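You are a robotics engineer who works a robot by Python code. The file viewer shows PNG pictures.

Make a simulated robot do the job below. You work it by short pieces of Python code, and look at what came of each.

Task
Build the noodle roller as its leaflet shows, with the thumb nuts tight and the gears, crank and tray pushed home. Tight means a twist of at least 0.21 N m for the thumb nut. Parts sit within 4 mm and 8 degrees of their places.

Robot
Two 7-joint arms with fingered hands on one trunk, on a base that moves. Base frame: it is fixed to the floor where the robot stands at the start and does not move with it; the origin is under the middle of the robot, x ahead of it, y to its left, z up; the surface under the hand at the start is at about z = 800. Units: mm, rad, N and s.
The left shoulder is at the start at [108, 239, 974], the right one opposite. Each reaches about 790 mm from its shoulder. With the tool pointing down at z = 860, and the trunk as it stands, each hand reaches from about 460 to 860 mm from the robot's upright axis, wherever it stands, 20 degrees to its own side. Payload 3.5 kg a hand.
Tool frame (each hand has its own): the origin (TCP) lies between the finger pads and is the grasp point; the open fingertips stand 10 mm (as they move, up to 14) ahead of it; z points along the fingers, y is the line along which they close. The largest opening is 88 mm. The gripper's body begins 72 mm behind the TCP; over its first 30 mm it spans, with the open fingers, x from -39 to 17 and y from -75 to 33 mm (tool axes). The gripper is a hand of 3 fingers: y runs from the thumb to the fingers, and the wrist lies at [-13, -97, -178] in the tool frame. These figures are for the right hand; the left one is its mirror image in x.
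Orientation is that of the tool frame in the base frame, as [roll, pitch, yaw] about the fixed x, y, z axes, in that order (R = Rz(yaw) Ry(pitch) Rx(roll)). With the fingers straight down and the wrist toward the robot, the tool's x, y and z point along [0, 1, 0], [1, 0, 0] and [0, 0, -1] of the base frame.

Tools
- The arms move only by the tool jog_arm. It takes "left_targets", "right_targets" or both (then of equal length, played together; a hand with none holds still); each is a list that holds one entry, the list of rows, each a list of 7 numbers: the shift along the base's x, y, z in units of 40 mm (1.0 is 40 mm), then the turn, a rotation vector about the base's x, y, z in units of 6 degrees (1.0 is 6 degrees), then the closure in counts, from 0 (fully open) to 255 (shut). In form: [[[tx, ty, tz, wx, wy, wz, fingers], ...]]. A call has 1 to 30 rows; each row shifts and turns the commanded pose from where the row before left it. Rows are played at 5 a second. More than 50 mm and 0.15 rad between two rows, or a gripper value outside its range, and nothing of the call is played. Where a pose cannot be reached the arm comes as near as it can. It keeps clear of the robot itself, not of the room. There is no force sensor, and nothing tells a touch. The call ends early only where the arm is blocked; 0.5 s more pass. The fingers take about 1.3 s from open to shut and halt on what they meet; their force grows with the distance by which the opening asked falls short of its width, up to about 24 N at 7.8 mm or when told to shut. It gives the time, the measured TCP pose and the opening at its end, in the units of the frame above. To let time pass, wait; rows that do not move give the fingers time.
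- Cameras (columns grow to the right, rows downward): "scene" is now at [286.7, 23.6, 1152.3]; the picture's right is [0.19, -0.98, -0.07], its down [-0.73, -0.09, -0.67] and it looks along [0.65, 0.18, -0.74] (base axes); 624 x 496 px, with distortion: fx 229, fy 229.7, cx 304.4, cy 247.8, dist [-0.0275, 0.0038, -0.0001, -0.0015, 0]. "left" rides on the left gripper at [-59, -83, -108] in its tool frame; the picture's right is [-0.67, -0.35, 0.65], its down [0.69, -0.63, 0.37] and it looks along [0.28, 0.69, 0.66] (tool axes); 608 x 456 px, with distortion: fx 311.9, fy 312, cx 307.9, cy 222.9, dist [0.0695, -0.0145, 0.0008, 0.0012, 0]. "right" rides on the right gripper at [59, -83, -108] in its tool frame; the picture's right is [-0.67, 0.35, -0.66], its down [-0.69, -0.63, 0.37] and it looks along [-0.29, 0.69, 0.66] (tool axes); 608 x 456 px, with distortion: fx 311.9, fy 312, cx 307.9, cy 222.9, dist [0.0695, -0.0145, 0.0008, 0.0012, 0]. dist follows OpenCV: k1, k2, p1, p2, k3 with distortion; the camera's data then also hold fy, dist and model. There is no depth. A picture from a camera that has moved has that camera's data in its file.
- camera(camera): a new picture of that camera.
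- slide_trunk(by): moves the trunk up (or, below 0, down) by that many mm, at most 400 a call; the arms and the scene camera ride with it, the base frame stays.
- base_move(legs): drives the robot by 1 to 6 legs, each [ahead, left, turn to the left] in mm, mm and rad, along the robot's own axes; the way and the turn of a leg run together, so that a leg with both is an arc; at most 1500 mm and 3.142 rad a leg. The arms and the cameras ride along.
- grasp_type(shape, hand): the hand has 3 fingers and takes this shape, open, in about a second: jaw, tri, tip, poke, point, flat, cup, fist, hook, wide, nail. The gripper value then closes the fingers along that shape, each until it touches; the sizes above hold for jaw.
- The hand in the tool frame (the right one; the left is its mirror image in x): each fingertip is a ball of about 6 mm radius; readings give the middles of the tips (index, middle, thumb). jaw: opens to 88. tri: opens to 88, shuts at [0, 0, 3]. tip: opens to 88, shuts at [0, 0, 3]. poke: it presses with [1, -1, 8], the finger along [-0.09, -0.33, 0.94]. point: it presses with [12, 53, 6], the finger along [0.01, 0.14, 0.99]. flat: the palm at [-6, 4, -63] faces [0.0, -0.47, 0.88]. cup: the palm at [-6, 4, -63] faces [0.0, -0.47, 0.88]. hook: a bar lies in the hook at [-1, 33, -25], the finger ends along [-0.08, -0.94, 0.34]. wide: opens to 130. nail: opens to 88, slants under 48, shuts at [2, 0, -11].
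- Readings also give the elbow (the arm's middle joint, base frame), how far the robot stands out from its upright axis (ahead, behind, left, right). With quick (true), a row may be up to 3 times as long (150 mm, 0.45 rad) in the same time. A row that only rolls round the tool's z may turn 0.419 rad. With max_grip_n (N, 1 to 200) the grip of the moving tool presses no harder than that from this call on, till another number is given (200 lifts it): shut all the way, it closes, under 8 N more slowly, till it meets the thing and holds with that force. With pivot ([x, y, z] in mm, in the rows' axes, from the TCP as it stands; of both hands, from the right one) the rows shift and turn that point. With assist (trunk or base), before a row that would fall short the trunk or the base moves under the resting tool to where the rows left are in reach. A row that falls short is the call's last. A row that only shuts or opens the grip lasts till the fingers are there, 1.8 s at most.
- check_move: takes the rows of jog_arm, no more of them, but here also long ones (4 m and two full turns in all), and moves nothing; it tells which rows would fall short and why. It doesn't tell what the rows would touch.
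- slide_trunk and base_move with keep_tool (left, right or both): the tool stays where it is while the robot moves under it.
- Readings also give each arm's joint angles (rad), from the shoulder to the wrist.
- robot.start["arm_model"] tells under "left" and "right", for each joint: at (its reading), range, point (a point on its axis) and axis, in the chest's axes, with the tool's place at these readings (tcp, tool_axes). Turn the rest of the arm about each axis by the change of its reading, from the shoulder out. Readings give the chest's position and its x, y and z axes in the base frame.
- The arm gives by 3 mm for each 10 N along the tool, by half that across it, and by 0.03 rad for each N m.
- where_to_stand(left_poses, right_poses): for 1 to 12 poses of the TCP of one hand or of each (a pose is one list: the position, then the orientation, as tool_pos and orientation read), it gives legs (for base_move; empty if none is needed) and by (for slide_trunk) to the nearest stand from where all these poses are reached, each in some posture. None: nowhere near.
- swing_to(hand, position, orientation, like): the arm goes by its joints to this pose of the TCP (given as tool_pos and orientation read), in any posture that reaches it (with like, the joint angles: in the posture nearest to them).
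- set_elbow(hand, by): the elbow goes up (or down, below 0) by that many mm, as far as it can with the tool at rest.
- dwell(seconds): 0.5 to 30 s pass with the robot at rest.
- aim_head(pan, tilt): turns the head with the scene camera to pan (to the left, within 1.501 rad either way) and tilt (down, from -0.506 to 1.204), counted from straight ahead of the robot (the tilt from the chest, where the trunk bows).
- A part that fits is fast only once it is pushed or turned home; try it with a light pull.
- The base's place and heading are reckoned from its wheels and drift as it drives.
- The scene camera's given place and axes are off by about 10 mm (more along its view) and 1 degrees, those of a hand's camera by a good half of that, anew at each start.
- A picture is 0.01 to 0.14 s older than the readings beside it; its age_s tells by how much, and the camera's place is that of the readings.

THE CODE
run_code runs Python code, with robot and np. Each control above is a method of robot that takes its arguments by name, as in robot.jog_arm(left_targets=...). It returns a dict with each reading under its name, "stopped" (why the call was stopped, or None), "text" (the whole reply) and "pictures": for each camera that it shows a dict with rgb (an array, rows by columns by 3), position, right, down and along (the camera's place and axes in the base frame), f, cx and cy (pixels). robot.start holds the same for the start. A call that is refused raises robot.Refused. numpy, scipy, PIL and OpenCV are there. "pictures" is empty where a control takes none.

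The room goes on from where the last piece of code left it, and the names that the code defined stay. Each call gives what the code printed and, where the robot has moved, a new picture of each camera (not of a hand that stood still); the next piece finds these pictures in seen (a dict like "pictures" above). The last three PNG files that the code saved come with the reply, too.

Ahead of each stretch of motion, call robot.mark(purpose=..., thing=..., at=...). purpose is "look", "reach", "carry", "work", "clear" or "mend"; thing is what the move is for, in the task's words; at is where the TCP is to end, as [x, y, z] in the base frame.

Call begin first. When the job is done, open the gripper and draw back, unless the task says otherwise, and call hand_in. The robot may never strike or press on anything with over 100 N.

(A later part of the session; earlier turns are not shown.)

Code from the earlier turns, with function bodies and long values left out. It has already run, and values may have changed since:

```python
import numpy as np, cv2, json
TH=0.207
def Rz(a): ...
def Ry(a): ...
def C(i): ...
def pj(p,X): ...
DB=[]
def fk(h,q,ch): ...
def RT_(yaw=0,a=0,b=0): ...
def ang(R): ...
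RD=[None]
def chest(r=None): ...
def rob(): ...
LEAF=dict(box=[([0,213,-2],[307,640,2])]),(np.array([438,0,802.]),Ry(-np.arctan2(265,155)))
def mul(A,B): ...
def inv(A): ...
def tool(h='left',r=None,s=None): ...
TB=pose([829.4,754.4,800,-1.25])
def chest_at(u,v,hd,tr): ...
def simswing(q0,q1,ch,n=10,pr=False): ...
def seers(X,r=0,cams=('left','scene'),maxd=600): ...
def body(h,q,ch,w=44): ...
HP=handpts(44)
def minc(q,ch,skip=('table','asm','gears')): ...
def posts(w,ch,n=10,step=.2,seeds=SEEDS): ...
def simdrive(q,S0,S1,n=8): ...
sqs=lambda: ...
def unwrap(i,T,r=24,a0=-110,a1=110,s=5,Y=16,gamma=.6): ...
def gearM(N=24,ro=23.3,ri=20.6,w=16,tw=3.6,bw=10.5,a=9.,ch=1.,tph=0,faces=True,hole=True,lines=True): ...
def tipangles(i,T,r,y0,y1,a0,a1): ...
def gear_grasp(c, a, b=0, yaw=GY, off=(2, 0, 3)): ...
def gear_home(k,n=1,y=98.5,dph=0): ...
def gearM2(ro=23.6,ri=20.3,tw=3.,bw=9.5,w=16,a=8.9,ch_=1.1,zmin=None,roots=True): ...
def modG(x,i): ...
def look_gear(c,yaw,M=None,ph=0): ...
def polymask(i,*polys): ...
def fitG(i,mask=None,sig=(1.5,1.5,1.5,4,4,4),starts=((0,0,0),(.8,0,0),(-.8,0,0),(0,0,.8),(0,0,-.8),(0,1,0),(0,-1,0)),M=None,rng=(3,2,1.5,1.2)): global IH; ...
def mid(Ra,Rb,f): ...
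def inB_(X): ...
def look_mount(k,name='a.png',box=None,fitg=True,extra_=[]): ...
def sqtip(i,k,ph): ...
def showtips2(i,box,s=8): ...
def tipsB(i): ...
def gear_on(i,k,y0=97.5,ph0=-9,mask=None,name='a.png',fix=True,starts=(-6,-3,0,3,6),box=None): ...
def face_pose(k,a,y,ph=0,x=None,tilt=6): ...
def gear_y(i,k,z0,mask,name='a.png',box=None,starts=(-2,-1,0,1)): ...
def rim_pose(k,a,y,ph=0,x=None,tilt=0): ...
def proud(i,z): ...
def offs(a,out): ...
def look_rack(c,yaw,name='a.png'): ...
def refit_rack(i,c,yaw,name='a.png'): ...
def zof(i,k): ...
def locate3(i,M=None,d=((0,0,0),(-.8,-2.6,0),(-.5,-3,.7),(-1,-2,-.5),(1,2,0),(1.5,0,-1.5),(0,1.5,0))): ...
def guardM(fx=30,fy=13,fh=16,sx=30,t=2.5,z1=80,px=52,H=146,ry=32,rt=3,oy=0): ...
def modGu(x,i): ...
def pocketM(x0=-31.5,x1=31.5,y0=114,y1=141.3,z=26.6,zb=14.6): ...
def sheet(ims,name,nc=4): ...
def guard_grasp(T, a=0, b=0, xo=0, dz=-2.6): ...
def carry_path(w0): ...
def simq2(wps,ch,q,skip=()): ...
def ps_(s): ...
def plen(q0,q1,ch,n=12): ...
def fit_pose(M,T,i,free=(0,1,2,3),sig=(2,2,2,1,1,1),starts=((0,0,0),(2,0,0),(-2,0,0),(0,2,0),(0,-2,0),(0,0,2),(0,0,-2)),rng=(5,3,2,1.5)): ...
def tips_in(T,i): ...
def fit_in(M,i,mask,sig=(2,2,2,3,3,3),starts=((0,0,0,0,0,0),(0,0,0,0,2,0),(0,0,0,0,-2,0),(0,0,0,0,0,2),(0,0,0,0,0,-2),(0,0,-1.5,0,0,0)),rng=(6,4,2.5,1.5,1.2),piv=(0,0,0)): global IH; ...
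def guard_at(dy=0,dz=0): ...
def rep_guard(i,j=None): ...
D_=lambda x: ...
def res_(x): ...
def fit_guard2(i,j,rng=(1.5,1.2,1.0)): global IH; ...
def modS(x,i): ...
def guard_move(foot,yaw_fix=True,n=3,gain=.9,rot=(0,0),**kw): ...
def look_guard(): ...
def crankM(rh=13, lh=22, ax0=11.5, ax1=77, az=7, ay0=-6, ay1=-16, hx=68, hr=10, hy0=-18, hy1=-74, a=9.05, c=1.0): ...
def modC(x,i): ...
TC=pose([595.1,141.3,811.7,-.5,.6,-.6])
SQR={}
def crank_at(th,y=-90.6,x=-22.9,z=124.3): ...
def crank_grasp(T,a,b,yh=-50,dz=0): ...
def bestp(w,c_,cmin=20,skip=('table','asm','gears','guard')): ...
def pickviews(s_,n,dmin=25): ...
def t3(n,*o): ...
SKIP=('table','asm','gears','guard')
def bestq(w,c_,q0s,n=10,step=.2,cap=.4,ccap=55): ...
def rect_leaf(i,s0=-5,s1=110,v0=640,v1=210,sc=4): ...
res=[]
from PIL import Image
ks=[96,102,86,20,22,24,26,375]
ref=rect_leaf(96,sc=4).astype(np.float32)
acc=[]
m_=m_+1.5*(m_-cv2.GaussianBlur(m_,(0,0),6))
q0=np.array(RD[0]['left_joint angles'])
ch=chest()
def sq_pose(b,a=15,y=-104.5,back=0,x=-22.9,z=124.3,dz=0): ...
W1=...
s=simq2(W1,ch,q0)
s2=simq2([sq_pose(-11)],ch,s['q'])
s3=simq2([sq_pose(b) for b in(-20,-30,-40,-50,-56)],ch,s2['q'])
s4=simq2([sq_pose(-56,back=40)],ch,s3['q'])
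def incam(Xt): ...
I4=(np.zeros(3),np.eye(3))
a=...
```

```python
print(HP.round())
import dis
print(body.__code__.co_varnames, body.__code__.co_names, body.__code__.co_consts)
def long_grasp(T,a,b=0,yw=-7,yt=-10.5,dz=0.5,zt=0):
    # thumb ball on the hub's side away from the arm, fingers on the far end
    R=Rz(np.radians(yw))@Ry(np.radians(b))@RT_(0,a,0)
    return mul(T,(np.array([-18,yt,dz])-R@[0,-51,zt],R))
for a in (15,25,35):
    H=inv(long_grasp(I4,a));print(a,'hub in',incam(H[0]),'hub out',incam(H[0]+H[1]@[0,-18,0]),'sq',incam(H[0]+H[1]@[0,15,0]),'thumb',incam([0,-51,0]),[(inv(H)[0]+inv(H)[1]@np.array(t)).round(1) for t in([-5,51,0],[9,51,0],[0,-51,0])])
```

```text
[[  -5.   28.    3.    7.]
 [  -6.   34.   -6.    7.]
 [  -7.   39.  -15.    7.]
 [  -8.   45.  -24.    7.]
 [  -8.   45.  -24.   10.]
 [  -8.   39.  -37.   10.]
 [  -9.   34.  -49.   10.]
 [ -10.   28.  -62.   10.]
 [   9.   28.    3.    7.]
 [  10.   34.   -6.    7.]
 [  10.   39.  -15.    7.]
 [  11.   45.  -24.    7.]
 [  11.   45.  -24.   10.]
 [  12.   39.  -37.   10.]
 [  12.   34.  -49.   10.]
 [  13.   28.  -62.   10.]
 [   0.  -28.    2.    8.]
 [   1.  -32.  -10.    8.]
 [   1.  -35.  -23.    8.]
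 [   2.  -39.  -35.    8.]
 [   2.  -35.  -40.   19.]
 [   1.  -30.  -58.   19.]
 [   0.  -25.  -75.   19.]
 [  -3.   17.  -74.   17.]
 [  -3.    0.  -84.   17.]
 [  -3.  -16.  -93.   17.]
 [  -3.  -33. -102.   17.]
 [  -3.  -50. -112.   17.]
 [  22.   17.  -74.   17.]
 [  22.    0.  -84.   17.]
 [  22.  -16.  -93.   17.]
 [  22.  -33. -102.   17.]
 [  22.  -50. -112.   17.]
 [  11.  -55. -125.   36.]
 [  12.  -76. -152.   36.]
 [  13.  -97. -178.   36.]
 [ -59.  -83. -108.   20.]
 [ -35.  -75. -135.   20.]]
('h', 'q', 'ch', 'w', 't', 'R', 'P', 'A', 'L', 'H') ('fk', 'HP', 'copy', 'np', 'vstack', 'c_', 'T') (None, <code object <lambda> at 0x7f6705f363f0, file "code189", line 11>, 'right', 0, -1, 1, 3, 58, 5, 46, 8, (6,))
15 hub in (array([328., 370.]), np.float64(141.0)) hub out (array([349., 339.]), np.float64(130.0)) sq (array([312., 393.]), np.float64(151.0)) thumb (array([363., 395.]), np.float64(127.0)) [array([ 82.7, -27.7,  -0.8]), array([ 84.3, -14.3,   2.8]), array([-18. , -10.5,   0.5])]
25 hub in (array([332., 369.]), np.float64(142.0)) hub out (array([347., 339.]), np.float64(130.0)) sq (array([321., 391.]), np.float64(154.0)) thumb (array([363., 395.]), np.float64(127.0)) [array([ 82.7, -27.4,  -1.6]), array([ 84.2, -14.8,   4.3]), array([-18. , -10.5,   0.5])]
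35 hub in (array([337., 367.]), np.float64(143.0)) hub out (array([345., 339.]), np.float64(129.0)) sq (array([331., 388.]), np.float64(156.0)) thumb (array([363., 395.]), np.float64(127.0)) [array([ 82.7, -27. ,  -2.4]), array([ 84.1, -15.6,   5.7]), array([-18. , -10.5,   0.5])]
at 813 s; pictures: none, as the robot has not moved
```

```python
import time
HP_J=HP.copy()
HP_W=HP.copy();HP_W[:4,1]+=[28,27,25,20];HP_W[4:8,1]+=[20,14,7,0];HP_W[8:12,1]+=[28,27,25,20];HP_W[12:16,1]+=[20,14,7,0];HP_W[16:20,1]-=[28,24,20,16];HP_W[20:22,1]-=[14,7]
HP=HP_W
t0=time.time()
for S in [(170,330,-45,-290),(170,250,-30,-290),(170,300,-40,-290)]:
    c_=chest_at(*S)
    for a in(20,28,35):
        print(S,a,'pick',bestp(long_grasp(TC,a),c_,cmin=5))
        print(S,a,'   mount',bestp(long_grasp(crank_at(34,-88.5),a),c_,cmin=5))
print(time.time()-t0)
```

```text
(170, 330, -45, -290) 20 pick ([1.63, 0.42, -2.21, 1.51, 1.64, -1.47, 2.6], [594.0, 252.0, 1213.0], 0.36, {'leaf': 17})
(170, 330, -45, -290) 20    mount ([0.06, 1.72, -0.62, 1.25, 2.03, -1.19, 0.46], [594.0, 667.0, 1241.0], 0.83, {'sill': 56})
(170, 330, -45, -290) 28 pick ([1.54, 0.39, -2.1, 1.38, 1.74, -1.69, 2.51], [590.0, 252.0, 1187.0], 0.47, {'leaf': 13})
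(170, 330, -45, -290) 28    mount ([0.11, 1.73, -0.67, 1.33, 1.87, -1.22, 0.55], [596.0, 664.0, 1243.0], 0.84, {})
(170, 330, -45, -290) 35 pick ([1.54, 0.3, -2.14, 1.26, 1.86, -1.76, 2.42], [572.0, 236.0, 1178.0], 0.43, {'leaf': 23})
(170, 330, -45, -290) 35    mount ([0.17, 1.73, -0.72, 1.39, 1.73, -1.25, 0.63], [599.0, 662.0, 1243.0], 0.84, {})
(170, 250, -30, -290) 20 pick ([1.66, 0.31, -2.2, 1.55, 1.52, -1.45, 2.56], [582.0, 255.0, 1214.0], 0.36, {'leaf': 20})
(170, 250, -30, -290) 20    mount ([0.71, 1.4, -0.9, 0.88, 1.89, -1.43, 0.28], [565.0, 617.0, 1182.0], 0.85, {'leaf': 59, 'sill': 56})
(170, 250, -30, -290) 28 pick ([1.57, 0.29, -2.08, 1.45, 1.62, -1.69, 2.47], [580.0, 257.0, 1185.0], 0.48, {'leaf': 14})
(170, 250, -30, -290) 28    mount ([0.81, 1.45, -1.13, 1.01, 1.82, -1.34, 0.33], [566.0, 618.0, 1200.0], 0.97, {})
(170, 250, -30, -290) 35 pick ([1.56, 0.21, -2.11, 1.33, 1.73, -1.77, 2.39], [565.0, 240.0, 1176.0], 0.46, {'leaf': 24})
(170, 250, -30, -290) 35    mount ([1.17, 1.48, -1.76, 1.1, 1.85, -1.13, 0.35], [579.0, 601.0, 1237.0], 0.81, {})
(170, 300, -40, -290) 20 pick ([1.64, 0.39, -2.2, 1.54, 1.6, -1.48, 2.6], [593.0, 252.0, 1213.0], 0.36, {'leaf': 18})
(170, 300, -40, -290) 20    mount ([0.27, 1.61, -0.67, 1.15, 1.96, -1.32, 0.43], [580.0, 658.0, 1214.0], 0.9, {'sill': 56})
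(170, 300, -40, -290) 28 pick ([1.55, 0.36, -2.09, 1.42, 1.69, -1.7, 2.51], [590.0, 253.0, 1186.0], 0.48, {'leaf': 12})
(170, 300, -40, -290) 28    mount ([0.29, 1.62, -0.7, 1.23, 1.81, -1.33, 0.5], [581.0, 657.0, 1217.0], 0.94, {})
(170, 300, -40, -290) 35 pick ([1.55, 0.28, -2.12, 1.3, 1.81, -1.78, 2.43], [573.0, 236.0, 1178.0], 0.45, {'leaf': 22})
(170, 300, -40, -290) 35    mount ([0.31, 1.62, -0.73, 1.3, 1.68, -1.35, 0.56], [581.0, 656.0, 1217.0], 0.94, {})
1.3783645629882812
at 813 s; pictures: none, as the robot has not moved
```

```python
t0=time.time();res=[]
qp=[[1.6,.35,-2.15,1.4,1.7,-1.6,2.5]];qm=[[.7,1.4,-.9,.95,1.85,-1.4,.3],[.1,1.7,-.65,1.3,1.9,-1.2,.5]]
for u in(170,):
  for v in(170,210,250,290,330):
    for hd in(-15,-25,-35,-45,-55):
      for tr in(-290,-230):
        c_=chest_at(u,v,hd,tr)
        for a in(22,30):
            p=bestq(long_grasp(TC,a),c_,qp,n=6,step=.15,cap=.3,ccap=45);m=bestq(long_grasp(crank_at(34,-88.5),a),c_,qm[:1],n=6,step=.2,cap=.3,ccap=45)
            if p and m: res.append((min(p[0],m[0]),(u,v,hd,tr),a,p,m))
res.sort(key=lambda r:-r[0])
for r in res[:25]: print(r)
print(time.time()-t0)
```

```text
(1.0, (170, 210, -15, -290), 30, (1.0, [1.72, -0.01, -2.26, 1.29, 1.67, -1.45, 2.26], [521.0, 238.0, 1201.0], 0.31, 49), (1.0, [1.24, 0.92, -1.59, 0.35, 2.02, -1.3, -0.05], [560.0, 526.0, 1170.0], 0.32, 47))
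(1.0, (170, 210, -15, -230), 30, (1.0, [2.02, 0.06, -2.26, 1.54, 1.79, -1.43, 2.33], [534.0, 226.0, 1209.0], 0.31, 49), (1.0, [1.46, 1.24, -1.73, 0.83, 2.03, -1.35, 0.17], [556.0, 580.0, 1176.0], 0.8, 50))
(1.0, (170, 250, -45, -290), 30, (1.0, [1.61, 0.5, -2.26, 1.68, 1.68, -1.62, 2.67], [611.0, 192.0, 1214.0], 0.31, 45), (1.0, [0.16, 1.79, -0.95, 1.19, 2.02, -0.99, 0.24], [593.0, 586.0, 1258.0], 0.77, 62))
(0.98, (170, 210, -25, -230), 30, (0.98, [1.97, 0.26, -2.27, 1.72, 1.76, -1.51, 2.51], [574.0, 209.0, 1215.0], 0.29, 45), (1.0, [1.03, 1.54, -1.21, 1.05, 1.87, -1.43, 0.26], [554.0, 600.0, 1169.0], 0.99, 46))
(0.98, (170, 250, -15, -290), 30, (0.98, [1.68, -0.11, -2.23, 1.08, 1.74, -1.48, 2.15], [501.0, 260.0, 1181.0], 0.29, 46), (1.0, [1.19, 0.97, -1.32, 0.59, 1.75, -1.41, 0.19], [554.0, 581.0, 1171.0], 0.55, 47))
(0.96, (170, 250, -15, -230), 30, (0.96, [1.99, -0.02, -2.22, 1.36, 1.87, -1.47, 2.24], [521.0, 249.0, 1192.0], 0.34, 43), (1.0, [1.43, 1.23, -1.59, 0.94, 1.93, -1.44, 0.33], [557.0, 618.0, 1172.0], 0.9, 48))
(0.94, (170, 250, -25, -290), 30, (0.94, [1.71, 0.07, -2.28, 1.31, 1.76, -1.47, 2.33], [537.0, 233.0, 1204.0], 0.28, 45), (1.0, [0.85, 1.28, -0.97, 0.93, 1.66, -1.48, 0.34], [556.0, 618.0, 1172.0], 0.89, 48))
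(0.93, (170, 170, -15, -230), 30, (0.98, [1.98, 0.19, -2.24, 1.7, 1.68, -1.5, 2.43], [557.0, 220.0, 1212.0], 0.33, 44), (0.93, [1.42, 1.22, -1.71, 0.67, 2.09, -1.33, 0.0], [556.0, 539.0, 1165.0], 0.63, 42))
(0.93, (170, 210, -35, -230), 30, (0.93, [1.91, 0.47, -2.29, 1.89, 1.73, -1.6, 2.68], [610.0, 190.0, 1216.0], 0.28, 47), (1.0, [0.46, 1.78, -0.87, 1.15, 1.99, -1.27, 0.2], [562.0, 586.0, 1197.0], 0.79, 63))
(0.93, (170, 250, -15, -230), 22, (0.93, [2.07, 0.01, -2.29, 1.48, 1.78, -1.25, 2.32], [520.0, 251.0, 1217.0], 0.28, 43), (1.0, [1.41, 1.2, -1.56, 0.81, 2.07, -1.47, 0.28], [560.0, 614.0, 1166.0], 0.77, 45))
(0.93, (170, 290, -55, -290), 30, (0.93, [1.6, 0.6, -2.29, 1.71, 1.72, -1.6, 2.72], [617.0, 180.0, 1219.0], 0.28, 52), (1.0, [-0.02, 1.96, -1.16, 1.33, 2.27, -0.68, 0.13], [630.0, 553.0, 1301.0], 0.6, 62))
(0.92, (170, 170, -35, -290), 30, (0.92, [1.63, 0.48, -2.29, 1.79, 1.54, -1.61, 2.69], [612.0, 185.0, 1218.0], 0.27, 50), (1.0, [0.46, 1.53, -0.88, 0.83, 1.89, -1.22, 0.03], [565.0, 544.0, 1195.0], 0.8, 63))
(0.91, (170, 170, -25, -290), 30, (0.91, [1.69, 0.28, -2.29, 1.63, 1.57, -1.52, 2.53], [575.0, 203.0, 1219.0], 0.27, 48), (1.0, [0.88, 1.28, -1.08, 0.63, 1.78, -1.33, -0.0], [559.0, 535.0, 1173.0], 0.59, 49))
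(0.91, (170, 170, -25, -230), 30, (0.91, [1.92, 0.39, -2.25, 1.87, 1.66, -1.6, 2.6], [596.0, 204.0, 1213.0], 0.31, 41), (1.0, [1.09, 1.54, -1.35, 0.91, 1.96, -1.34, 0.09], [556.0, 558.0, 1172.0], 0.88, 48))
(0.91, (170, 250, -35, -290), 30, (0.91, [1.67, 0.28, -2.27, 1.51, 1.72, -1.54, 2.51], [576.0, 214.0, 1212.0], 0.3, 41), (1.0, [0.54, 1.56, -0.93, 1.1, 1.79, -1.3, 0.35], [569.0, 620.0, 1208.0], 1.0, 62))
(0.91, (170, 290, -25, -290), 30, (0.91, [1.67, -0.03, -2.25, 1.09, 1.82, -1.51, 2.21], [517.0, 257.0, 1184.0], 0.31, 41), (1.0, [0.89, 1.26, -1.0, 1.01, 1.65, -1.53, 0.47], [562.0, 649.0, 1172.0], 0.97, 49))
(0.9, (170, 290, -45, -290), 30, (0.9, [1.65, 0.38, -2.3, 1.53, 1.77, -1.54, 2.56], [586.0, 204.0, 1216.0], 0.27, 44), (1.0, [0.25, 1.79, -0.95, 1.29, 1.93, -1.06, 0.4], [597.0, 621.0, 1259.0], 0.78, 62))
(0.89, (170, 210, -25, -290), 30, (0.89, [1.68, 0.2, -2.24, 1.48, 1.64, -1.54, 2.44], [562.0, 224.0, 1208.0], 0.32, 40), (1.0, [0.83, 1.29, -0.94, 0.81, 1.67, -1.43, 0.19], [554.0, 581.0, 1170.0], 0.77, 46))
(0.89, (170, 250, -25, -230), 30, (0.89, [2.0, 0.14, -2.3, 1.56, 1.86, -1.44, 2.4], [549.0, 219.0, 1213.0], 0.27, 47), (1.0, [1.08, 1.53, -1.23, 1.15, 1.85, -1.48, 0.4], [559.0, 634.0, 1171.0], 1.01, 48))
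(0.89, (170, 290, -15, -230), 30, (0.89, [1.95, -0.13, -2.2, 1.14, 1.94, -1.52, 2.13], [504.0, 271.0, 1170.0], 0.28, 40), (1.0, [1.46, 1.19, -1.6, 1.01, 1.91, -1.49, 0.45], [563.0, 648.0, 1174.0], 0.95, 51))
(0.89, (170, 290, -25, -230), 30, (0.89, [1.97, 0.05, -2.27, 1.38, 1.95, -1.49, 2.3], [535.0, 244.0, 1196.0], 0.3, 40), (1.0, [1.13, 1.49, -1.24, 1.22, 1.84, -1.54, 0.53], [566.0, 666.0, 1171.0], 1.03, 49))
(0.89, (170, 290, -45, -230), 30, (0.89, [1.88, 0.5, -2.28, 1.77, 1.85, -1.61, 2.64], [608.0, 201.0, 1211.0], 0.29, 40), (1.0, [0.24, 2.02, -0.99, 1.41, 2.13, -0.99, 0.29], [594.0, 599.0, 1259.0], 0.54, 62))
(0.87, (170, 210, -15, -230), 22, (0.87, [2.03, 0.14, -2.26, 1.64, 1.65, -1.32, 2.43], [545.0, 244.0, 1222.0], 0.31, 39), (0.98, [1.44, 1.19, -1.69, 0.65, 2.21, -1.41, 0.1], [562.0, 570.0, 1166.0], 0.62, 44))
(0.87, (170, 210, -35, -290), 30, (0.87, [1.63, 0.41, -2.24, 1.66, 1.62, -1.62, 2.61], [600.0, 205.0, 1211.0], 0.33, 39), (1.0, [0.49, 1.56, -0.9, 0.99, 1.84, -1.25, 0.2], [565.0, 584.0, 1204.0], 0.95, 62))
(0.85, (170, 250, -35, -230), 30, (0.85, [1.95, 0.35, -2.31, 1.75, 1.82, -1.52, 2.57], [586.0, 199.0, 1219.0], 0.26, 47), (1.0, [0.53, 1.77, -0.88, 1.26, 1.93, -1.33, 0.36], [566.0, 623.0, 1198.0], 0.79, 62))
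7.031849145889282
at 813 s; pictures: none, as the robot has not moved
```

```python
print([ (k,DB[k]['rd']['left_width']) for k in range(len(DB)) if DB[k].get('rd') and DB[k]['rd'].get('left_width',0)>89][:10])
t0=time.time();res=[]
def mount_path(a): return [long_grasp(crank_at(-11,y),a) for y in(-135,-104)]+[long_grasp(crank_at(t,-104),a) for t in(0,12,24,34)]+[long_grasp(crank_at(34,-88.5),a)]+[long_grasp(crank_at(t,-88.5),a) for t in(45,)]
for S in [(170,250,-45,-290),(170,250,-35,-290),(170,250,-25,-290),(170,290,-45,-290),(170,290,-55,-290),(170,290,-35,-290),(170,210,-25,-290),(170,250,-25,-230),(170,250,-35,-230)]:
    c_=chest_at(*S)
    for a in(30,):
        W=mount_path(a);best=None
        for b in posts(W[0],c_,n=8,step=.2):
            if b[2]<.2 or minc(b[0],c_,SKIP)<15: continue
            s=simq2(W[1:],c_,b[0],skip=('table','asm','gears'));sc=min(s['mar']/.4,min(list(s['cl'].values())+[50])/50) if s['err']<1 else 0
            if best is None or sc>best[0]: best=(sc,b,s)
        if best: print(S,a,best[1][0].round(2).tolist(),best[1][1].round().tolist(),'|',ps_(best[2]))
        else: print(S,None)
print(time.time()-t0)
```

```text
[]
(170, 250, -45, -290) 30 [0.38, 2.02, -1.42, 1.88, 0.32, -0.89, 2.18] [570.0, 588.0, 1320.0] | err 0.0 mar 0.53 j2 tv 2.5 {'leaf': 49, 'sill': 40} q [0.46, 1.67, -1.19, 0.95, 2.2, -1.27, 0.11] elb [613.0, 566.0, 1226.0]
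(170, 250, -35, -290) 30 [0.62, 1.85, -1.36, 1.83, 0.51, -0.97, 1.82] [534.0, 644.0, 1279.0] | err 0.0 mar 0.69 j2 tv 2.0 {'leaf': 40, 'sill': 40} q [0.87, 1.45, -1.36, 0.82, 2.07, -1.43, 0.17] elb [600.0, 578.0, 1200.0]
(170, 250, -25, -290) 30 [1.02, 1.63, -1.58, 1.73, 0.6, -1.03, 1.64] [515.0, 667.0, 1248.0] | err 0.1 mar 0.47 j4 tv 2.0 {'leaf': 29, 'sill': 40} q [1.16, 1.12, -1.61, 0.51, 2.15, -1.48, 0.07] elb [593.0, 553.0, 1178.0]
(170, 290, -45, -290) 30 [0.2, 2.0, -1.14, 1.94, 0.47, -1.01, 2.12] [577.0, 623.0, 1314.0] | err 0.0 mar 0.54 j2 tv 2.2 {'leaf': 50, 'sill': 40} q [0.38, 1.65, -0.98, 1.06, 2.08, -1.37, 0.29] elb [611.0, 608.0, 1223.0]
(170, 290, -55, -290) 30 [0.6, 2.11, -1.83, 1.97, 0.25, -0.96, 2.4] [602.0, 568.0, 1337.0] | err 0.1 mar 0.43 j5 tv 2.8 {'leaf': 55, 'sill': 40} q [0.31, 1.84, -1.4, 1.12, 2.43, -1.01, 0.03] elb [642.0, 550.0, 1267.0]
(170, 290, -35, -290) 30 [0.77, 1.8, -1.44, 1.87, 0.6, -1.11, 1.82] [547.0, 676.0, 1270.0] | err 0.0 mar 0.65 j4 tv 1.8 {'leaf': 40, 'sill': 40} q [0.96, 1.45, -1.46, 0.93, 2.07, -1.44, 0.3] elb [605.0, 610.0, 1209.0]
(170, 210, -25, -290) 30 [0.44, 1.63, -0.9, 1.66, 0.59, -0.95, 1.41] [484.0, 654.0, 1220.0] | err 40.5 mar 0.22 j4 tv 2.1 {'leaf': 17, 'sill': 44} q [1.02, 1.03, -0.89, 0.26, 1.61, -1.6, -0.09] elb [592.0, 503.0, 1154.0]
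(170, 250, -25, -230) 30 [1.14, 1.83, -1.52, 1.89, 0.73, -1.05, 1.52] [500.0, 677.0, 1224.0] | err 0.1 mar 0.64 j4 tv 1.6 {'leaf': 21, 'sill': 40} q [1.29, 1.39, -1.54, 0.88, 2.1, -1.6, 0.25] elb [589.0, 596.0, 1168.0]
(170, 250, -35, -230) 30 [0.44, 2.09, -1.1, 1.96, 0.59, -0.89, 1.8] [523.0, 628.0, 1277.0] | err 0.0 mar 0.45 j2 tv 2.1 {'leaf': 36, 'sill': 40} q [0.63, 1.61, -0.83, 1.03, 2.01, -1.67, 0.3] elb [587.0, 606.0, 1161.0]
6.696024417877197
at 813 s; pictures: none, as the robot has not moved
```

```python
print({k:v for k,v in RD[0].items() if k.startswith('right') or 'out' in k or 'base' in k})
seenS=[]
for k in range(len(DB)):
    rd=DB[k].get('rd')
    if rd is None: continue
    key=DB[k]['stand']
    if key not in [s[0] for s in seenS]: seenS.append((key,k))
print(seenS)
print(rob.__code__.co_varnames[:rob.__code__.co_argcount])
for key,k in seenS:
    try: print(key,k,rob(DB[k]['rd'],key))
    except Exception as e: print(key,k,e)
```

```text
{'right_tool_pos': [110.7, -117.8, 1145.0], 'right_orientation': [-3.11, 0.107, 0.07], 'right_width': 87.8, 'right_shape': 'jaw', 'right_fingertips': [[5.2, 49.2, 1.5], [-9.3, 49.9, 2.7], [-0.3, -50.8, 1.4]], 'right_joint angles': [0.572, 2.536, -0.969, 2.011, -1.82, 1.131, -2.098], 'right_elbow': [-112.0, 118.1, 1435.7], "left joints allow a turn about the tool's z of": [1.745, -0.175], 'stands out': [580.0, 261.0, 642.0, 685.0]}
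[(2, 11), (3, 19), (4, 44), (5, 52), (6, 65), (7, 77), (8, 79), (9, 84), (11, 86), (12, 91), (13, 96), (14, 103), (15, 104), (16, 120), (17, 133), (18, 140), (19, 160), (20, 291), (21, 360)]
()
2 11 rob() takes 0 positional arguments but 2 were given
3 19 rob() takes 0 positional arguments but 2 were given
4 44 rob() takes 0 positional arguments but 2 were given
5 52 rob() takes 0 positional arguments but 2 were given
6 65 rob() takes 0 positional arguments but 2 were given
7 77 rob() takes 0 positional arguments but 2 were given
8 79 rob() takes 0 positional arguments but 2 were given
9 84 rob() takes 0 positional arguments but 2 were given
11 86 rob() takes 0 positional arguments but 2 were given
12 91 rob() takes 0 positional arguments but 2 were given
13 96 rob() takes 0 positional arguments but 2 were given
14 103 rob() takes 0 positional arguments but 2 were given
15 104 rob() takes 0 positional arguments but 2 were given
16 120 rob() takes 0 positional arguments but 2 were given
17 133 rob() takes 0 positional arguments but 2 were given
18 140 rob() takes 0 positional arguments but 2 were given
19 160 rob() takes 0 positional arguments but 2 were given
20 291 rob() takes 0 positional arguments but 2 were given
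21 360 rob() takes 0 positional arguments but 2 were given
at 813 s; pictures: none, as the robot has not moved
```

```python
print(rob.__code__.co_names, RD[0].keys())
cT,sT=np.cos(TH),np.sin(TH)
def b2m(p): return np.array([cT*p[0]+sT*p[1],-sT*p[0]+cT*p[1]]+list(p[2:]))
bk=[k for k in RD[0].keys() if 'base' in k or 'robot' in k or 'chest' in k or 'head' in k];print(bk,[RD[0][k] for k in bk])
for key,k in seenS:
    rd=DB[k]['rd'];print(key,k,[rd.get(x) for x in bk[:2]], b2m(rd['right_tool_pos']).round(), b2m(rd['right_elbow']).round())
```

```text
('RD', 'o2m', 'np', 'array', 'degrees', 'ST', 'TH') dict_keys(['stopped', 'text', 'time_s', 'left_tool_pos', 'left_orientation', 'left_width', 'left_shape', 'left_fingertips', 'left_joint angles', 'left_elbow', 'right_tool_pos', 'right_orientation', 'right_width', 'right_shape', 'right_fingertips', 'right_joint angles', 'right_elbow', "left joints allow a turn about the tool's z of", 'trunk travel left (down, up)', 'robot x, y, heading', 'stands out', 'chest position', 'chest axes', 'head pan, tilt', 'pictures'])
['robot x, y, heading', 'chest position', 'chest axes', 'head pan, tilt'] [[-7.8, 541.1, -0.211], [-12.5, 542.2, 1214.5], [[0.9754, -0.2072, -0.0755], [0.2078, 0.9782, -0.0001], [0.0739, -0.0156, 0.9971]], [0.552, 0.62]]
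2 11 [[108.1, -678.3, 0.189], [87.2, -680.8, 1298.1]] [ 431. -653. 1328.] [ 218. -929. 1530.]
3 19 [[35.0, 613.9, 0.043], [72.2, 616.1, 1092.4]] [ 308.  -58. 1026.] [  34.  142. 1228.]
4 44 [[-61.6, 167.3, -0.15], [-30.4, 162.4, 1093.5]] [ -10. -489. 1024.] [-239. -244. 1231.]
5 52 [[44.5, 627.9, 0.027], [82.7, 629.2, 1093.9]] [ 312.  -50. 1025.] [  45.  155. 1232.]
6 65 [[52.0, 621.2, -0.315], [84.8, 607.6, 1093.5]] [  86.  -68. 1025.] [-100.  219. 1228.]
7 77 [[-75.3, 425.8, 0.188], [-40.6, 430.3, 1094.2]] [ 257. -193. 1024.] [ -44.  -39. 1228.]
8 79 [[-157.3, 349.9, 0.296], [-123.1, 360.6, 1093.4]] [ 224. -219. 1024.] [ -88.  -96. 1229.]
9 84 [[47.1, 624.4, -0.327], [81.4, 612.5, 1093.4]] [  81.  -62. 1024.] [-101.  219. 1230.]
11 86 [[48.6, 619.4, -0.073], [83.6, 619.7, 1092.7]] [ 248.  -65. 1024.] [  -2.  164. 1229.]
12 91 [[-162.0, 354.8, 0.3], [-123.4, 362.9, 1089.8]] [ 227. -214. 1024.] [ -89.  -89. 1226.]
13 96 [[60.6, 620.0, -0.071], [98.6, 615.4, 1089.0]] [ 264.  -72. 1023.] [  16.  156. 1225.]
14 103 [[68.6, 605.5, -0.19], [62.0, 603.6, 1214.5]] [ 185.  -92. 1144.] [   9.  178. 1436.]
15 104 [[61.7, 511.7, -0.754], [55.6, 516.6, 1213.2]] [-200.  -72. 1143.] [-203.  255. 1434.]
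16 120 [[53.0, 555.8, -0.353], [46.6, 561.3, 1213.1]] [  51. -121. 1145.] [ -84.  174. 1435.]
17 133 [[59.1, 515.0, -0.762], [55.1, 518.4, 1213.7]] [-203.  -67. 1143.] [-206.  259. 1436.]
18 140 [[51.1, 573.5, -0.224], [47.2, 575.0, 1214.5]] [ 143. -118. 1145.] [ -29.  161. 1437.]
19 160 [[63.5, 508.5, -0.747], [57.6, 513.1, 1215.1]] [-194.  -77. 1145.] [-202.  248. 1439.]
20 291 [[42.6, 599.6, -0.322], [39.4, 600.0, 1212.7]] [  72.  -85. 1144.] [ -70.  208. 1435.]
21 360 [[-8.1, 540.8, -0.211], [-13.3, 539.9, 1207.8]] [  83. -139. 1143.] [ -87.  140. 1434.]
at 813 s; pictures: none, as the robot has not moved
```

```python
for X in([-100,-350,1100],[-150,-400,800],[-300,-400,750]):
    print(X,[(s[1],s[2].tolist()) for s in seers(np.array(X,float),cams=('scene','right','left'),maxd=3000)][:20])
print([(k,DB[k]['cam'],DB[k]['rd']['head pan, tilt']) for k in range(len(DB)) if DB[k]['cam']=='scene' and DB[k].get('rd') and 'head pan, tilt' in DB[k]['rd'] and DB[k]['rd']['head pan, tilt'][0]<-.3])
```

```text
[-100, -350, 1100] [(10, [475.0, 253.0])]
[-150, -400, 800] [(10, [456.0, 311.0])]
[-300, -400, 750] [(101, [421.0, 360.0]), (10, [493.0, 336.0])]
[]
at 813 s; pictures: none, as the robot has not moved
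```

```python
print(DB[10]['cam'],DB[101]['cam'])
g_=np.array([[u,v,750.] for u in(-700,-500,-300,-100,100) for v in(-800,-600,-400,-200)])
ims=[]
for k in(10,101):
    im=cv2.resize(DB[k]['rgb'],None,fx=1.6,fy=1.6).copy()
    for X,U in zip(g_,pj(C(k),g_)):
        if U[0]>-900: cv2.circle(im,tuple((U*1.6).astype(int).tolist()),3,(255,0,0),-1);cv2.putText(im,'%d,%d'%(X[0]/100,X[1]/100),tuple((U*1.6).astype(int).tolist()),0,.45,(255,255,0),1)
    ims.append(im);print(C(k)['position'] if isinstance(C(k),dict) and 'position' in C(k) else '')
Image.fromarray(ims[0]).save('a.png');Image.fromarray(ims[1]).save('b.png')
```

```text
scene right
[  56.85  460.79 1513.83]
[ 337.81   -5.43 1120.85]
at 813 s; pictures: a.png, b.png
```

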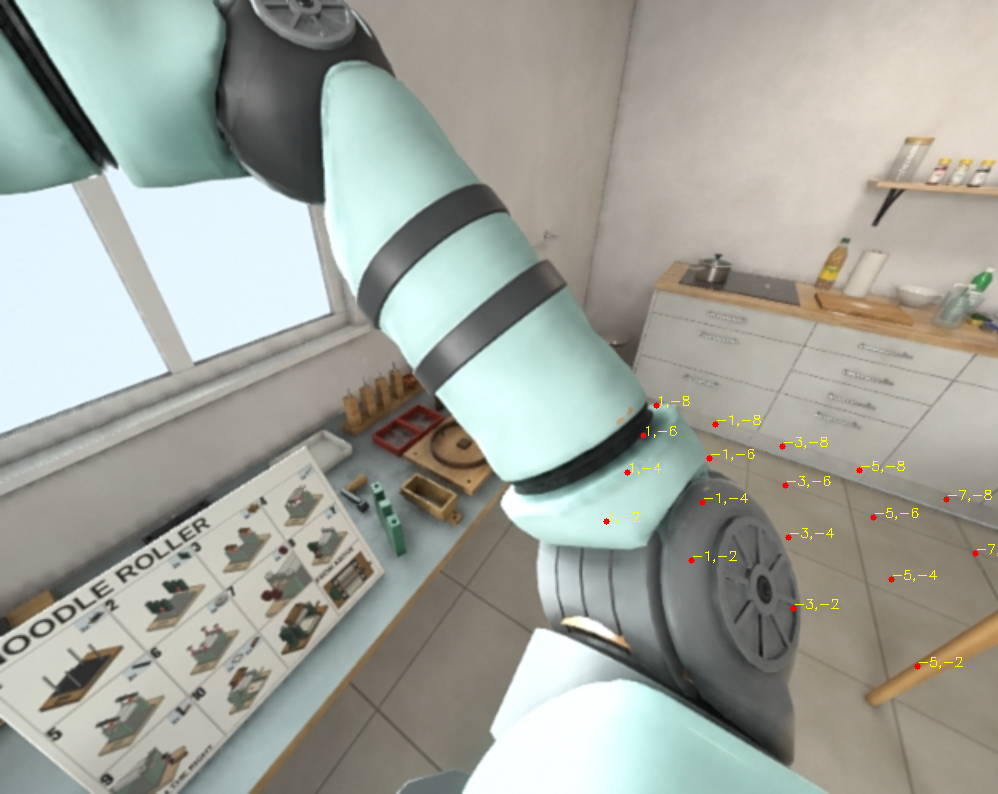

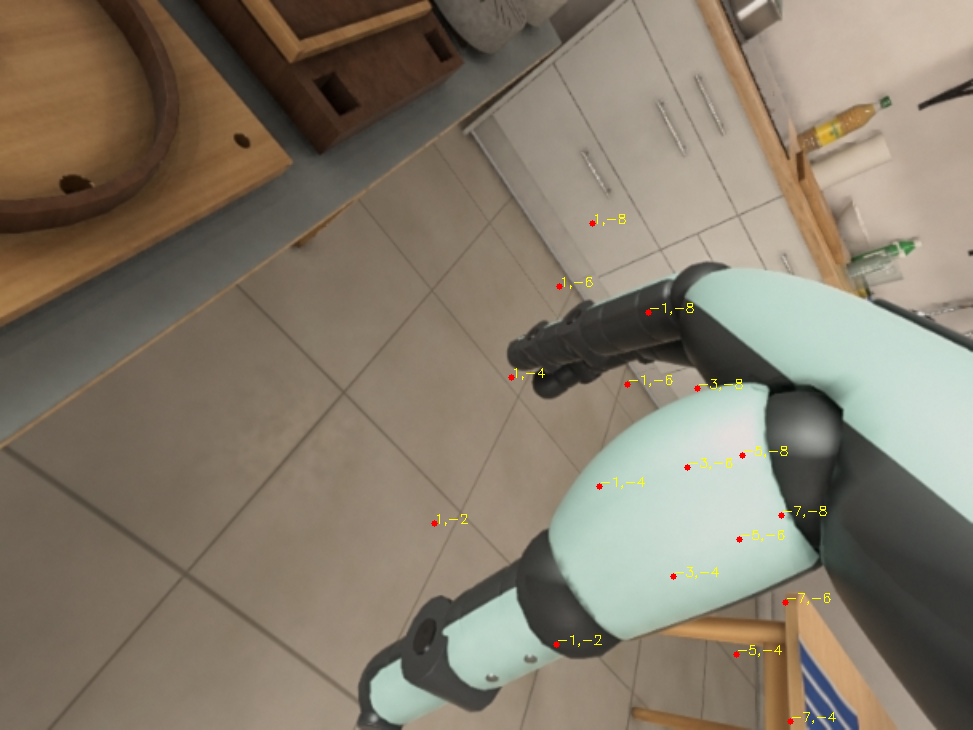

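```python
A_C=30
def up_(w,d): return (w[0]+np.array(d,float),w[1])
def back_(w,d): return (w[0]-w[1][:,2]*d,w[1])
Wp=long_grasp(TC,A_C);Wm=mount_path(A_C)
print(Wp[0].round(),ang(Wp[1]).round(1),Wm[0][0].round(),ang(Wm[0][1]).round(1))
q0=np.array(RD[0]['left_joint angles']);ch=chest();S0=[104.97,527.9,-23.95,-289]
for S in [(170,250,-45,-289),(170,270,-45,-289),(170,270,-40,-289),(170,250,-35,-289),(170,280,-52,-289)]:
    c_=chest_at(*S);p=bestq(Wp,c_,qp,n=8,step=.1,cap=.3,ccap=45);print(S,p)
    s=simq2([up_(Wp,[0,-15,60]),up_(Wp,[15,-15,200]),up_(Wp,[40,-5,310])],c_,np.array(p[1]));print('  up',ps_(s))
    print('  swing',simswing(q0,s['q'],ch),fk('left',s['q'],ch)[0].round(),'drive',simdrive(s['q'],S0,S))
    s2=simq2([up_(Wp,[0,0,60]),up_(Wp,[100,40,200]),(np.array([790,420,1020.]),Wm[0][1]),(np.array([825,560,980.]),Wm[0][1]),Wm[0]],c_,np.array(p[1]));print('  carry',ps_(s2))
    s3=simq2(Wm[1:],c_,s2['q']);print('  mount',ps_(s3))
```

```text
[628. 124. 812.] [-7.8 29.3  0.6] [835. 603. 931.] [ -1.8  30.7 -12.7]
(170, 250, -45, -289) (1.0, [1.61, 0.5, -2.26, 1.69, 1.68, -1.62, 2.67], [611.0, 192.0, 1214.0], 0.31, 45)
  up err 0.1 mar 0.31 j3 tv 0.7 {'leaf': 47, 'table': 2} q [2.3, 0.96, -2.17, 1.94, 2.2, -1.91, 2.28] elb [596.0, 305.0, 1425.0]
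  swing {'leaf': 23, 'wall': 121, 'sill': 94, 'table': 191, 'guard': 941, 'rib': 93, 'asm': 35, 'gears': 211} [ 616.  586. 1123.] drive ({'leaf': 46}, array([ 668.,  119., 1122.]), array([-8., 29.,  1.]))
  carry err 0.1 mar 0.02 j3 tv 2.6 {'leaf': 44, 'sill': 52, 'table': 3, 'asm': 48} q [1.64, 2.11, -2.55, 1.85, 0.32, -0.91, 1.92] elb [542.0, 619.0, 1295.0]
  mount err 0.0 mar 0.02 j3 tv 2.4 {'leaf': 44, 'sill': 40, 'table': 50, 'asm': -1} q [1.17, 1.64, -2.25, 0.95, 2.52, -1.05, -0.08] elb [633.0, 530.0, 1252.0]
(170, 270, -45, -289) (0.92, [1.65, 0.43, -2.29, 1.61, 1.73, -1.56, 2.62], [597.0, 195.0, 1217.0], 0.28, 46)
  up err 0.1 mar 0.28 j3 tv 0.7 {'leaf': 52, 'table': 6} q [2.31, 0.88, -2.2, 1.87, 2.22, -1.85, 2.24] elb [586.0, 304.0, 1428.0]
  swing {'leaf': 19, 'wall': 121, 'sill': 93, 'table': 191, 'guard': 941, 'rib': 99, 'asm': 35, 'gears': 211} [ 623.  567. 1123.] drive ({'leaf': 46}, array([ 668.,  119., 1122.]), array([-8., 29.,  1.]))
  carry err 0.1 mar 0.02 j3 tv 2.5 {'leaf': 45, 'sill': 52, 'table': 6, 'asm': 48} q [1.66, 2.08, -2.55, 1.88, 0.37, -0.97, 1.93] elb [550.0, 633.0, 1295.0]
  mount err 0.0 mar 0.02 j3 tv 2.3 {'leaf': 45, 'sill': 40, 'table': 50, 'asm': -1} q [1.25, 1.64, -2.3, 1.01, 2.47, -1.05, -0.0] elb [635.0, 546.0, 1258.0]
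(170, 270, -40, -289) (0.87, [1.65, 0.35, -2.25, 1.52, 1.74, -1.58, 2.54], [585.0, 213.0, 1210.0], 0.31, 39)
  up err 0.1 mar 0.32 j3 tv 0.6 {'leaf': 44, 'table': 7} q [2.27, 0.78, -2.12, 1.77, 2.21, -1.86, 2.19] elb [576.0, 309.0, 1420.0]
  swing {'leaf': 18, 'wall': 121, 'sill': 92, 'table': 191, 'guard': 941, 'rib': 115, 'asm': 35, 'gears': 211} [ 624.  522. 1123.] drive ({'leaf': 46}, array([ 668.,  119., 1122.]), array([-8., 29.,  1.]))
  carry err 0.1 mar 0.02 j3 tv 2.2 {'leaf': 43, 'sill': 52, 'table': 8, 'asm': 48} q [1.69, 1.93, -2.55, 1.86, 0.43, -0.99, 1.96] elb [555.0, 635.0, 1298.0]
  mount err 0.0 mar 0.02 j3 tv 2.3 {'leaf': 46, 'sill': 40, 'table': 50, 'asm': -1} q [1.35, 1.51, -2.36, 0.95, 2.5, -1.08, 0.02] elb [630.0, 551.0, 1252.0]
(170, 250, -35, -289) (0.9, [1.69, 0.27, -2.3, 1.51, 1.73, -1.51, 2.5], [573.0, 209.0, 1215.0], 0.27, 45)
  up err 0.1 mar 0.27 j3 tv 0.6 {'leaf': 48, 'table': 5} q [2.31, 0.71, -2.14, 1.76, 2.19, -1.77, 2.12] elb [557.0, 306.0, 1427.0]
  swing {'leaf': 13, 'wall': 119, 'sill': 88, 'table': 191, 'guard': 941, 'rib': 133, 'asm': 35, 'gears': 211} [ 618.  496. 1123.] drive ({'leaf': 46}, array([ 668.,  119., 1122.]), array([-8., 29.,  1.]))
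  carry err 0.1 mar 0.02 j3 tv 2.1 {'leaf': 45, 'sill': 52, 'table': 5, 'asm': 48} q [1.7, 1.8, -2.54, 1.8, 0.42, -0.94, 1.97] elb [550.0, 623.0, 1299.0]
  mount err 0.0 mar 0.02 j3 tv 2.4 {'leaf': 45, 'sill': 40, 'table': 50, 'asm': -1} q [1.32, 1.39, -2.3, 0.82, 2.54, -1.15, -0.03] elb [620.0, 541.0, 1235.0]
(170, 280, -52, -289) (0.97, [1.6, 0.57, -2.27, 1.7, 1.71, -1.61, 2.7], [615.0, 185.0, 1217.0], 0.29, 49)
  up err 0.1 mar 0.3 j3 tv 0.7 {'leaf': 52, 'table': 3} q [2.31, 1.03, -2.22, 1.96, 2.23, -1.94, 2.33] elb [608.0, 303.0, 1425.0]
  swing {'leaf': 26, 'wall': 122, 'sill': 97, 'table': 191, 'guard': 941, 'rib': 90, 'asm': 35, 'gears': 211} [ 619.  621. 1123.] drive ({'leaf': 46}, array([ 668.,  119., 1122.]), array([-8., 29.,  1.]))
  carry err 0.1 mar 0.02 j3 tv 2.9 {'leaf': 37, 'sill': 52, 'table': 4, 'asm': 48} q [1.62, 2.27, -2.55, 1.91, 0.32, -0.95, 1.91] elb [546.0, 630.0, 1294.0]
  mount err 0.0 mar 0.02 j3 tv 2.3 {'leaf': 44, 'sill': 40, 'table': 50, 'asm': -1} q [1.07, 1.78, -2.21, 1.08, 2.5, -0.98, -0.04] elb [644.0, 537.0, 1268.0]
at 813 s; pictures: none, as the robot has not moved
```

```python
S1=(170,258,-45,-289);c1=chest_at(*S1);pk=bestq(Wp,c1,qp,n=8,step=.1,cap=.3,ccap=45);print(pk);qpk=np.array(pk[1])
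for top in([40,-5,340],[60,0,340],[80,0,330],[40,-40,340]):
    s=simq2([up_(Wp,[0,-15,60]),up_(Wp,[15,-15,200]),up_(Wp,top)],c1,qpk);print(top,ps_(s))
    print('  swing',simswing(q0,s['q'],ch,n=20),fk('left',s['q'],ch)[0].round(),'drive',simdrive(s['q'],S0,S1))
sl=simq2([up_(Wp,[0,0,60]),up_(Wp,[60,0,200])],c1,qpk);print('lift',ps_(sl))
Wpre=up_(Wm[0],[0,-15,25])
for b in posts(Wpre,c1,n=10,step=.2):
    if b[2]<.3: continue
    cs=simswing(sl['q'],b[0],c1,n=20);s3=simq2(Wm,c1,b[0]);print(b[0].round(2),b[1].round(),{k:v for k,v in cs.items() if v<70},'|',ps_(s3))
```

```text
': 121, 'sill': 90, 'table': 191, 'guard': 941, 'rib': 115, 'asm': 35, 'gears': 211} [ 631.  546. 1153.] drive ({'leaf': 76}, array([ 668.,   84., 1152.]), array([-8., 29.,  1.]))
lift err 0.1 mar 0.32 j3 tv 0.5 {'leaf': 44, 'table': 4} q [2.03, 0.86, -2.2, 1.88, 1.94, -1.75, 2.36] elb [624.0, 276.0, 1361.0]
[ 0.37  2.09 -1.33  1.96  0.44 -0.93  2.09] [ 562.  592. 1337.] {'leaf': 36, 'sill': 51, 'table': 42, 'asm': 60} | err 0.0 mar 0.5 j2 tv 2.5 {'leaf': 50, 'sill': 40, 'table': 50, 'asm': -1} q [0.44, 1.67, -1.14, 0.98, 2.17, -1.29, 0.15] elb [612.0, 575.0, 1226.0]
[ 0.22  2.09 -1.2   1.95  0.44 -0.92  2.13] [ 565.  587. 1340.] {'leaf': 34, 'sill': 51, 'table': 33, 'asm': 60} | err 0.0 mar 0.49 j2 tv 2.6 {'leaf': 50, 'sill': 40, 'table': 50, 'asm': -1} q [0.33, 1.65, -0.98, 0.98, 2.13, -1.33, 0.17] elb [609.0, 580.0, 1220.0]
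[ 0.07  2.1  -1.07  1.95  0.44 -0.91  2.17] [ 569.  581. 1343.] {'leaf': 31, 'sill': 51, 'table': 24, 'asm': 60} | err 0.0 mar 0.48 j2 tv 2.6 {'leaf': 51, 'sill': 40, 'table': 50, 'asm': -1} q [0.23, 1.63, -0.8, 0.97, 2.07, -1.38, 0.19] elb [605.0, 585.0, 1212.0]
[-0.08  2.12 -0.95  1.94  0.43 -0.9   2.21] [ 572.  574. 1346.] {'leaf': 28, 'sill': 51, 'table': 17, 'asm': 60} | err 0.1 mar 0.46 j2 tv 2.7 {'leaf': 51, 'sill': 40, 'table': 50, 'asm': -1} q [0.13, 1.59, -0.6, 0.96, 2.0, -1.45, 0.22] elb [600.0, 590.0, 1201.0]
[-0.23  2.14 -0.83  1.94  0.42 -0.9   2.26] [ 576.  565. 1350.] {'leaf': 27, 'sill': 51, 'table': 10, 'asm': 60} | err 0.1 mar 0.44 j2 tv 2.8 {'leaf': 51, 'sill': 40, 'table': 50, 'asm': -1} q [0.04, 1.52, -0.37, 0.96, 1.9, -1.55, 0.25] elb [594.0, 596.0, 1185.0]
[-0.38  2.18 -0.72  1.93  0.41 -0.88  2.33] [ 581.  554. 1354.] {'leaf': 26, 'sill': 51, 'table': 4, 'rib': 67, 'asm': 59} | err 151.4 mar 0.02 j1 tv 4.1 {'leaf': 52, 'wall': 26, 'sill': 7, 'asm': -2} q [-1.13, 2.22, -0.12, 1.02, -1.01, 0.78, 2.82] elb [612.0, 526.0, 1316.0]
[-0.52  2.22 -0.63  1.92  0.38 -0.87  2.42] [ 588.  539. 1358.] {'leaf': 24, 'sill': 51, 'table': 1, 'rib': 62, 'asm': 48} | err 149.4 mar 0.02 j1 tv 3.3 {'leaf': 53, 'wall': 29, 'sill': 9, 'asm': -2} q [-1.13, 2.18, -0.06, 1.02, -1.1, 0.81, 2.84] elb [609.0, 535.0, 1314.0]
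[ 0.51  2.08 -1.46  1.96  0.44 -0.93  2.06] [ 560.  597. 1334.] {'leaf': 39, 'sill': 51, 'table': 53, 'asm': 60} | err 0.0 mar 0.5 j2 tv 2.5 {'leaf': 50, 'sill': 40, 'table': 50, 'asm': -1} q [0.55, 1.68, -1.3, 0.98, 2.21, -1.25, 0.12] elb [615.0, 570.0, 1231.0]
[ 0.66  2.08 -1.59  1.96  0.44 -0.94  2.03] [ 557.  602. 1331.] {'leaf': 43, 'sill': 51, 'table': 64, 'asm': 60} | err 0.0 mar 0.5 j2 tv 2.5 {'leaf': 49, 'sill': 40, 'table': 50, 'asm': -1} q [0.66, 1.69, -1.46, 0.98, 2.25, -1.22, 0.1] elb [618.0, 566.0, 1236.0]
[ 0.81  2.08 -1.72  1.96  0.44 -0.94  2.  ] [ 554.  606. 1328.] {'leaf': 48, 'sill': 51, 'asm': 60} | err 0.0 mar 0.5 j2 tv 2.5 {'leaf': 49, 'sill': 40, 'table': 50, 'asm': -1} q [0.76, 1.69, -1.6, 0.98, 2.29, -1.19, 0.08] elb [621.0, 561.0, 1239.0]
[ 0.96  2.09 -1.85  1.96  0.44 -0.95  1.97] [ 551.  610. 1324.] {'leaf': 53, 'wall': 67, 'sill': 51, 'asm': 60} | err 0.0 mar 0.49 j2 tv 2.5 {'leaf': 48, 'sill': 40, 'table': 50, 'asm': -1} q [0.86, 1.68, -1.75, 0.98, 2.32, -1.16, 0.06] elb [623.0, 557.0, 1243.0]
[ 1.1   2.1  -1.98  1.95  0.45 -0.95  1.94] [ 547.  614. 1320.] {'leaf': 57, 'wall': 62, 'sill': 51, 'asm': 60} | err 0.0 mar 0.48 j2 tv 2.5 {'leaf': 48, 'sill': 40, 'table': 50, 'asm': -1} q [0.95, 1.68, -1.88, 0.98, 2.36, -1.13, 0.04] elb [626.0, 552.0, 1246.0]
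[ 1.25  2.11 -2.11  1.95  0.45 -0.96  1.9 ] [ 544.  619. 1316.] {'leaf': 56, 'wall': 57, 'sill': 51, 'asm': 60} | err 0.0 mar 0.36 j3 tv 2.5 {'leaf': 47, 'sill': 40, 'table': 50, 'asm': -1} q [1.04, 1.67, -2.0, 0.98, 2.4, -1.11, 0.01] elb [628.0, 548.0, 1249.0]
[ 1.4   2.13 -2.23  1.94  0.45 -0.97  1.85] [ 539.  624. 1310.] {'leaf': 55, 'wall': 51, 'sill': 48, 'asm': 60} | err 0.0 mar 0.22 j3 tv 2.5 {'leaf': 47, 'sill': 40, 'table': 50, 'asm': -1} q [1.11, 1.66, -2.12, 0.98, 2.44, -1.08, -0.01] elb [631.0, 543.0, 1251.0]
[-0.49  0.86  0.64  1.92  0.63 -1.38  0.75] [ 444.  652. 1055.] {'leaf': -54, 'wall': 67, 'sill': 51, 'rib': -1, 'asm': 60} | err 0.0 mar 0.59 j1 tv 1.4 {'leaf': -42, 'sill': 40, 'table': 50, 'rib': 36, 'asm': -1} q [-0.0, 1.25, 0.22, 0.95, 1.52, -1.91, 0.3] elb [579.0, 593.0, 1120.0]
[-0.57  0.96  0.6   1.92  0.64 -1.34  0.88] [ 450.  668. 1087.] {'leaf': -55, 'sill': 51, 'table': 53, 'rib': -17, 'asm': 60} | err 0.0 mar 0.51 j1 tv 1.4 {'leaf': -36, 'sill': 40, 'table': 50, 'rib': 42, 'asm': -1} q [-0.02, 1.32, 0.08, 0.95, 1.63, -1.81, 0.3] elb [582.0, 598.0, 1138.0]
[-0.66  1.07  0.55  1.91  0.65 -1.29  1.01] [ 458.  679. 1121.] {'leaf': -52, 'sill': 51, 'table': 31, 'rib': 0, 'asm': 60} | err 0.0 mar 0.43 j1 tv 1.6 {'leaf': -24, 'sill': 40, 'table': 50, 'rib': 48, 'asm': -1} q [-0.02, 1.39, -0.05, 0.95, 1.72, -1.73, 0.29] elb [585.0, 599.0, 1155.0]
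[-0.75  1.18  0.52  1.91  0.65 -1.25  1.14] [ 468.  684. 1155.] {'leaf': -58, 'sill': 51, 'table': 11, 'rib': 2, 'asm': 60} | err 0.0 mar 0.33 j1 tv 1.8 {'leaf': -10, 'sill': 40, 'table': 50, 'rib': 54, 'asm': -1} q [-0.01, 1.45, -0.18, 0.95, 1.79, -1.65, 0.28] elb [589.0, 599.0, 1168.0]
[-0.84  1.29  0.5   1.9   0.64 -1.2   1.27] [ 480.  685. 1188.] {'leaf': -46, 'sill': 51, 'table': -4, 'rib': 19, 'asm': 60} | err 0.0 mar 0.22 j1 tv 2.0 {'leaf': 4, 'sill': 40, 'table': 50, 'asm': -1} q [0.01, 1.49, -0.28, 0.96, 1.85, -1.59, 0.26] elb [592.0, 597.0, 1178.0]
[-0.4   0.76  0.7   1.93  0.61 -1.42  0.62] [ 441.  631. 1025.] {'leaf': -54, 'wall': 63, 'sill': 51, 'rib': -7, 'asm': 60} | err 0.0 mar 0.6 j4 tv 1.3 {'leaf': -46, 'sill': 40, 'table': 50, 'rib': 9, 'asm': -1} q [0.03, 1.16, 0.37, 0.96, 1.4, -2.01, 0.29] elb [578.0, 585.0, 1101.0]
[-0.31  0.66  0.76  1.93  0.59 -1.46  0.49] [440. 606. 999.] {'leaf': -53, 'wall': 56, 'sill': 51, 'rib': -14, 'asm': 60} | err 0.0 mar 0.59 j4 tv 1.3 {'leaf': -44, 'sill': 40, 'table': 50, 'rib': -6, 'asm': -1} q [0.09, 1.08, 0.51, 0.96, 1.26, -2.09, 0.26] elb [578.0, 572.0, 1082.0]
[-0.22  0.57  0.83  1.94  0.56 -1.48  0.36] [442. 577. 976.] {'leaf': -56, 'wall': 49, 'sill': 41, 'rib': -7, 'asm': 60} | err 0.0 mar 0.59 j4 tv 1.3 {'leaf': -47, 'sill': 40, 'table': 50, 'rib': -13, 'asm': -1} q [0.15, 1.0, 0.66, 0.97, 1.1, -2.16, 0.21] elb [580.0, 555.0, 1065.0]
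[-0.13  0.49  0.91  1.94  0.53 -1.5   0.23] [447. 547. 958.] {'leaf': -51, 'wall': 41, 'sill': 19, 'rib': -3, 'asm': 60} | err 0.0 mar 0.58 j4 tv 1.3 {'leaf': -57, 'sill': 40, 'table': 50, 'rib': -25, 'asm': -1} q [0.22, 0.93, 0.79, 0.97, 0.93, -2.2, 0.13] elb [584.0, 536.0, 1053.0]
[-0.03  0.41  0.99  1.95  0.5  -1.52  0.1 ] [453. 515. 945.] {'leaf': -57, 'wall': 33, 'sill': 1, 'rib': -13, 'asm': 60} | err 0.0 mar 0.58 j4 tv 1.3 {'leaf': -58, 'sill': 40, 'table': 50, 'rib': -42, 'asm': -1} q [0.3, 0.87, 0.92, 0.97, 0.76, -2.21, 0.05] elb [589.0, 518.0, 1045.0]
[ 0.07  0.35  1.07  1.95  0.47 -1.52 -0.04] [462. 482. 937.] {'leaf': -54, 'wall': 25, 'sill': -7, 'rib': 3, 'asm': 60} | err 0.0 mar 0.58 j4 tv 1.3 {'leaf': -56, 'sill': 40, 'table': 50, 'rib': -30, 'asm': -1} q [0.36, 0.83, 1.03, 0.98, 0.59, -2.2, -0.04] elb [594.0, 500.0, 1041.0]
[ 0.17  0.29  1.16  1.95  0.43 -1.52 -0.17] [473. 450. 933.] {'leaf': -55, 'wall': 17, 'sill': -7, 'rib': -9, 'asm': 60} | err 0.0 mar 0.57 j4 tv 1.2 {'leaf': -57, 'sill': 40, 'table': 50, 'rib': -12, 'asm': -1} q [0.43, 0.8, 1.13, 0.98, 0.43, -2.17, -0.13] elb [600.0, 484.0, 1040.0]
[ 0.28  0.25  1.25  1.96  0.4  -1.52 -0.3 ] [485. 419. 934.] {'leaf': -56, 'wall': 10, 'sill': -3, 'rib': -20, 'asm': 60} | err 0.0 mar 0.57 j4 tv 1.2 {'leaf': -57, 'sill': 40, 'table': 50, 'rib': 6, 'asm': -1} q [0.49, 0.77, 1.22, 0.98, 0.28, -2.13, -0.22] elb [606.0, 469.0, 1041.0]
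[ 0.39  0.22  1.34  1.96  0.36 -1.51 -0.43] [498. 389. 940.] {'leaf': -53, 'wall': 3, 'sill': -7, 'rib': -30, 'asm': 60} | err 0.0 mar 0.57 j4 tv 1.2 {'leaf': -57, 'sill': 40, 'table': 50, 'rib': 23, 'asm': -1} q [0.55, 0.75, 1.31, 0.98, 0.13, -2.08, -0.31] elb [612.0, 455.0, 1044.0]
at 813 s; pictures: none, as the robot has not moved
```

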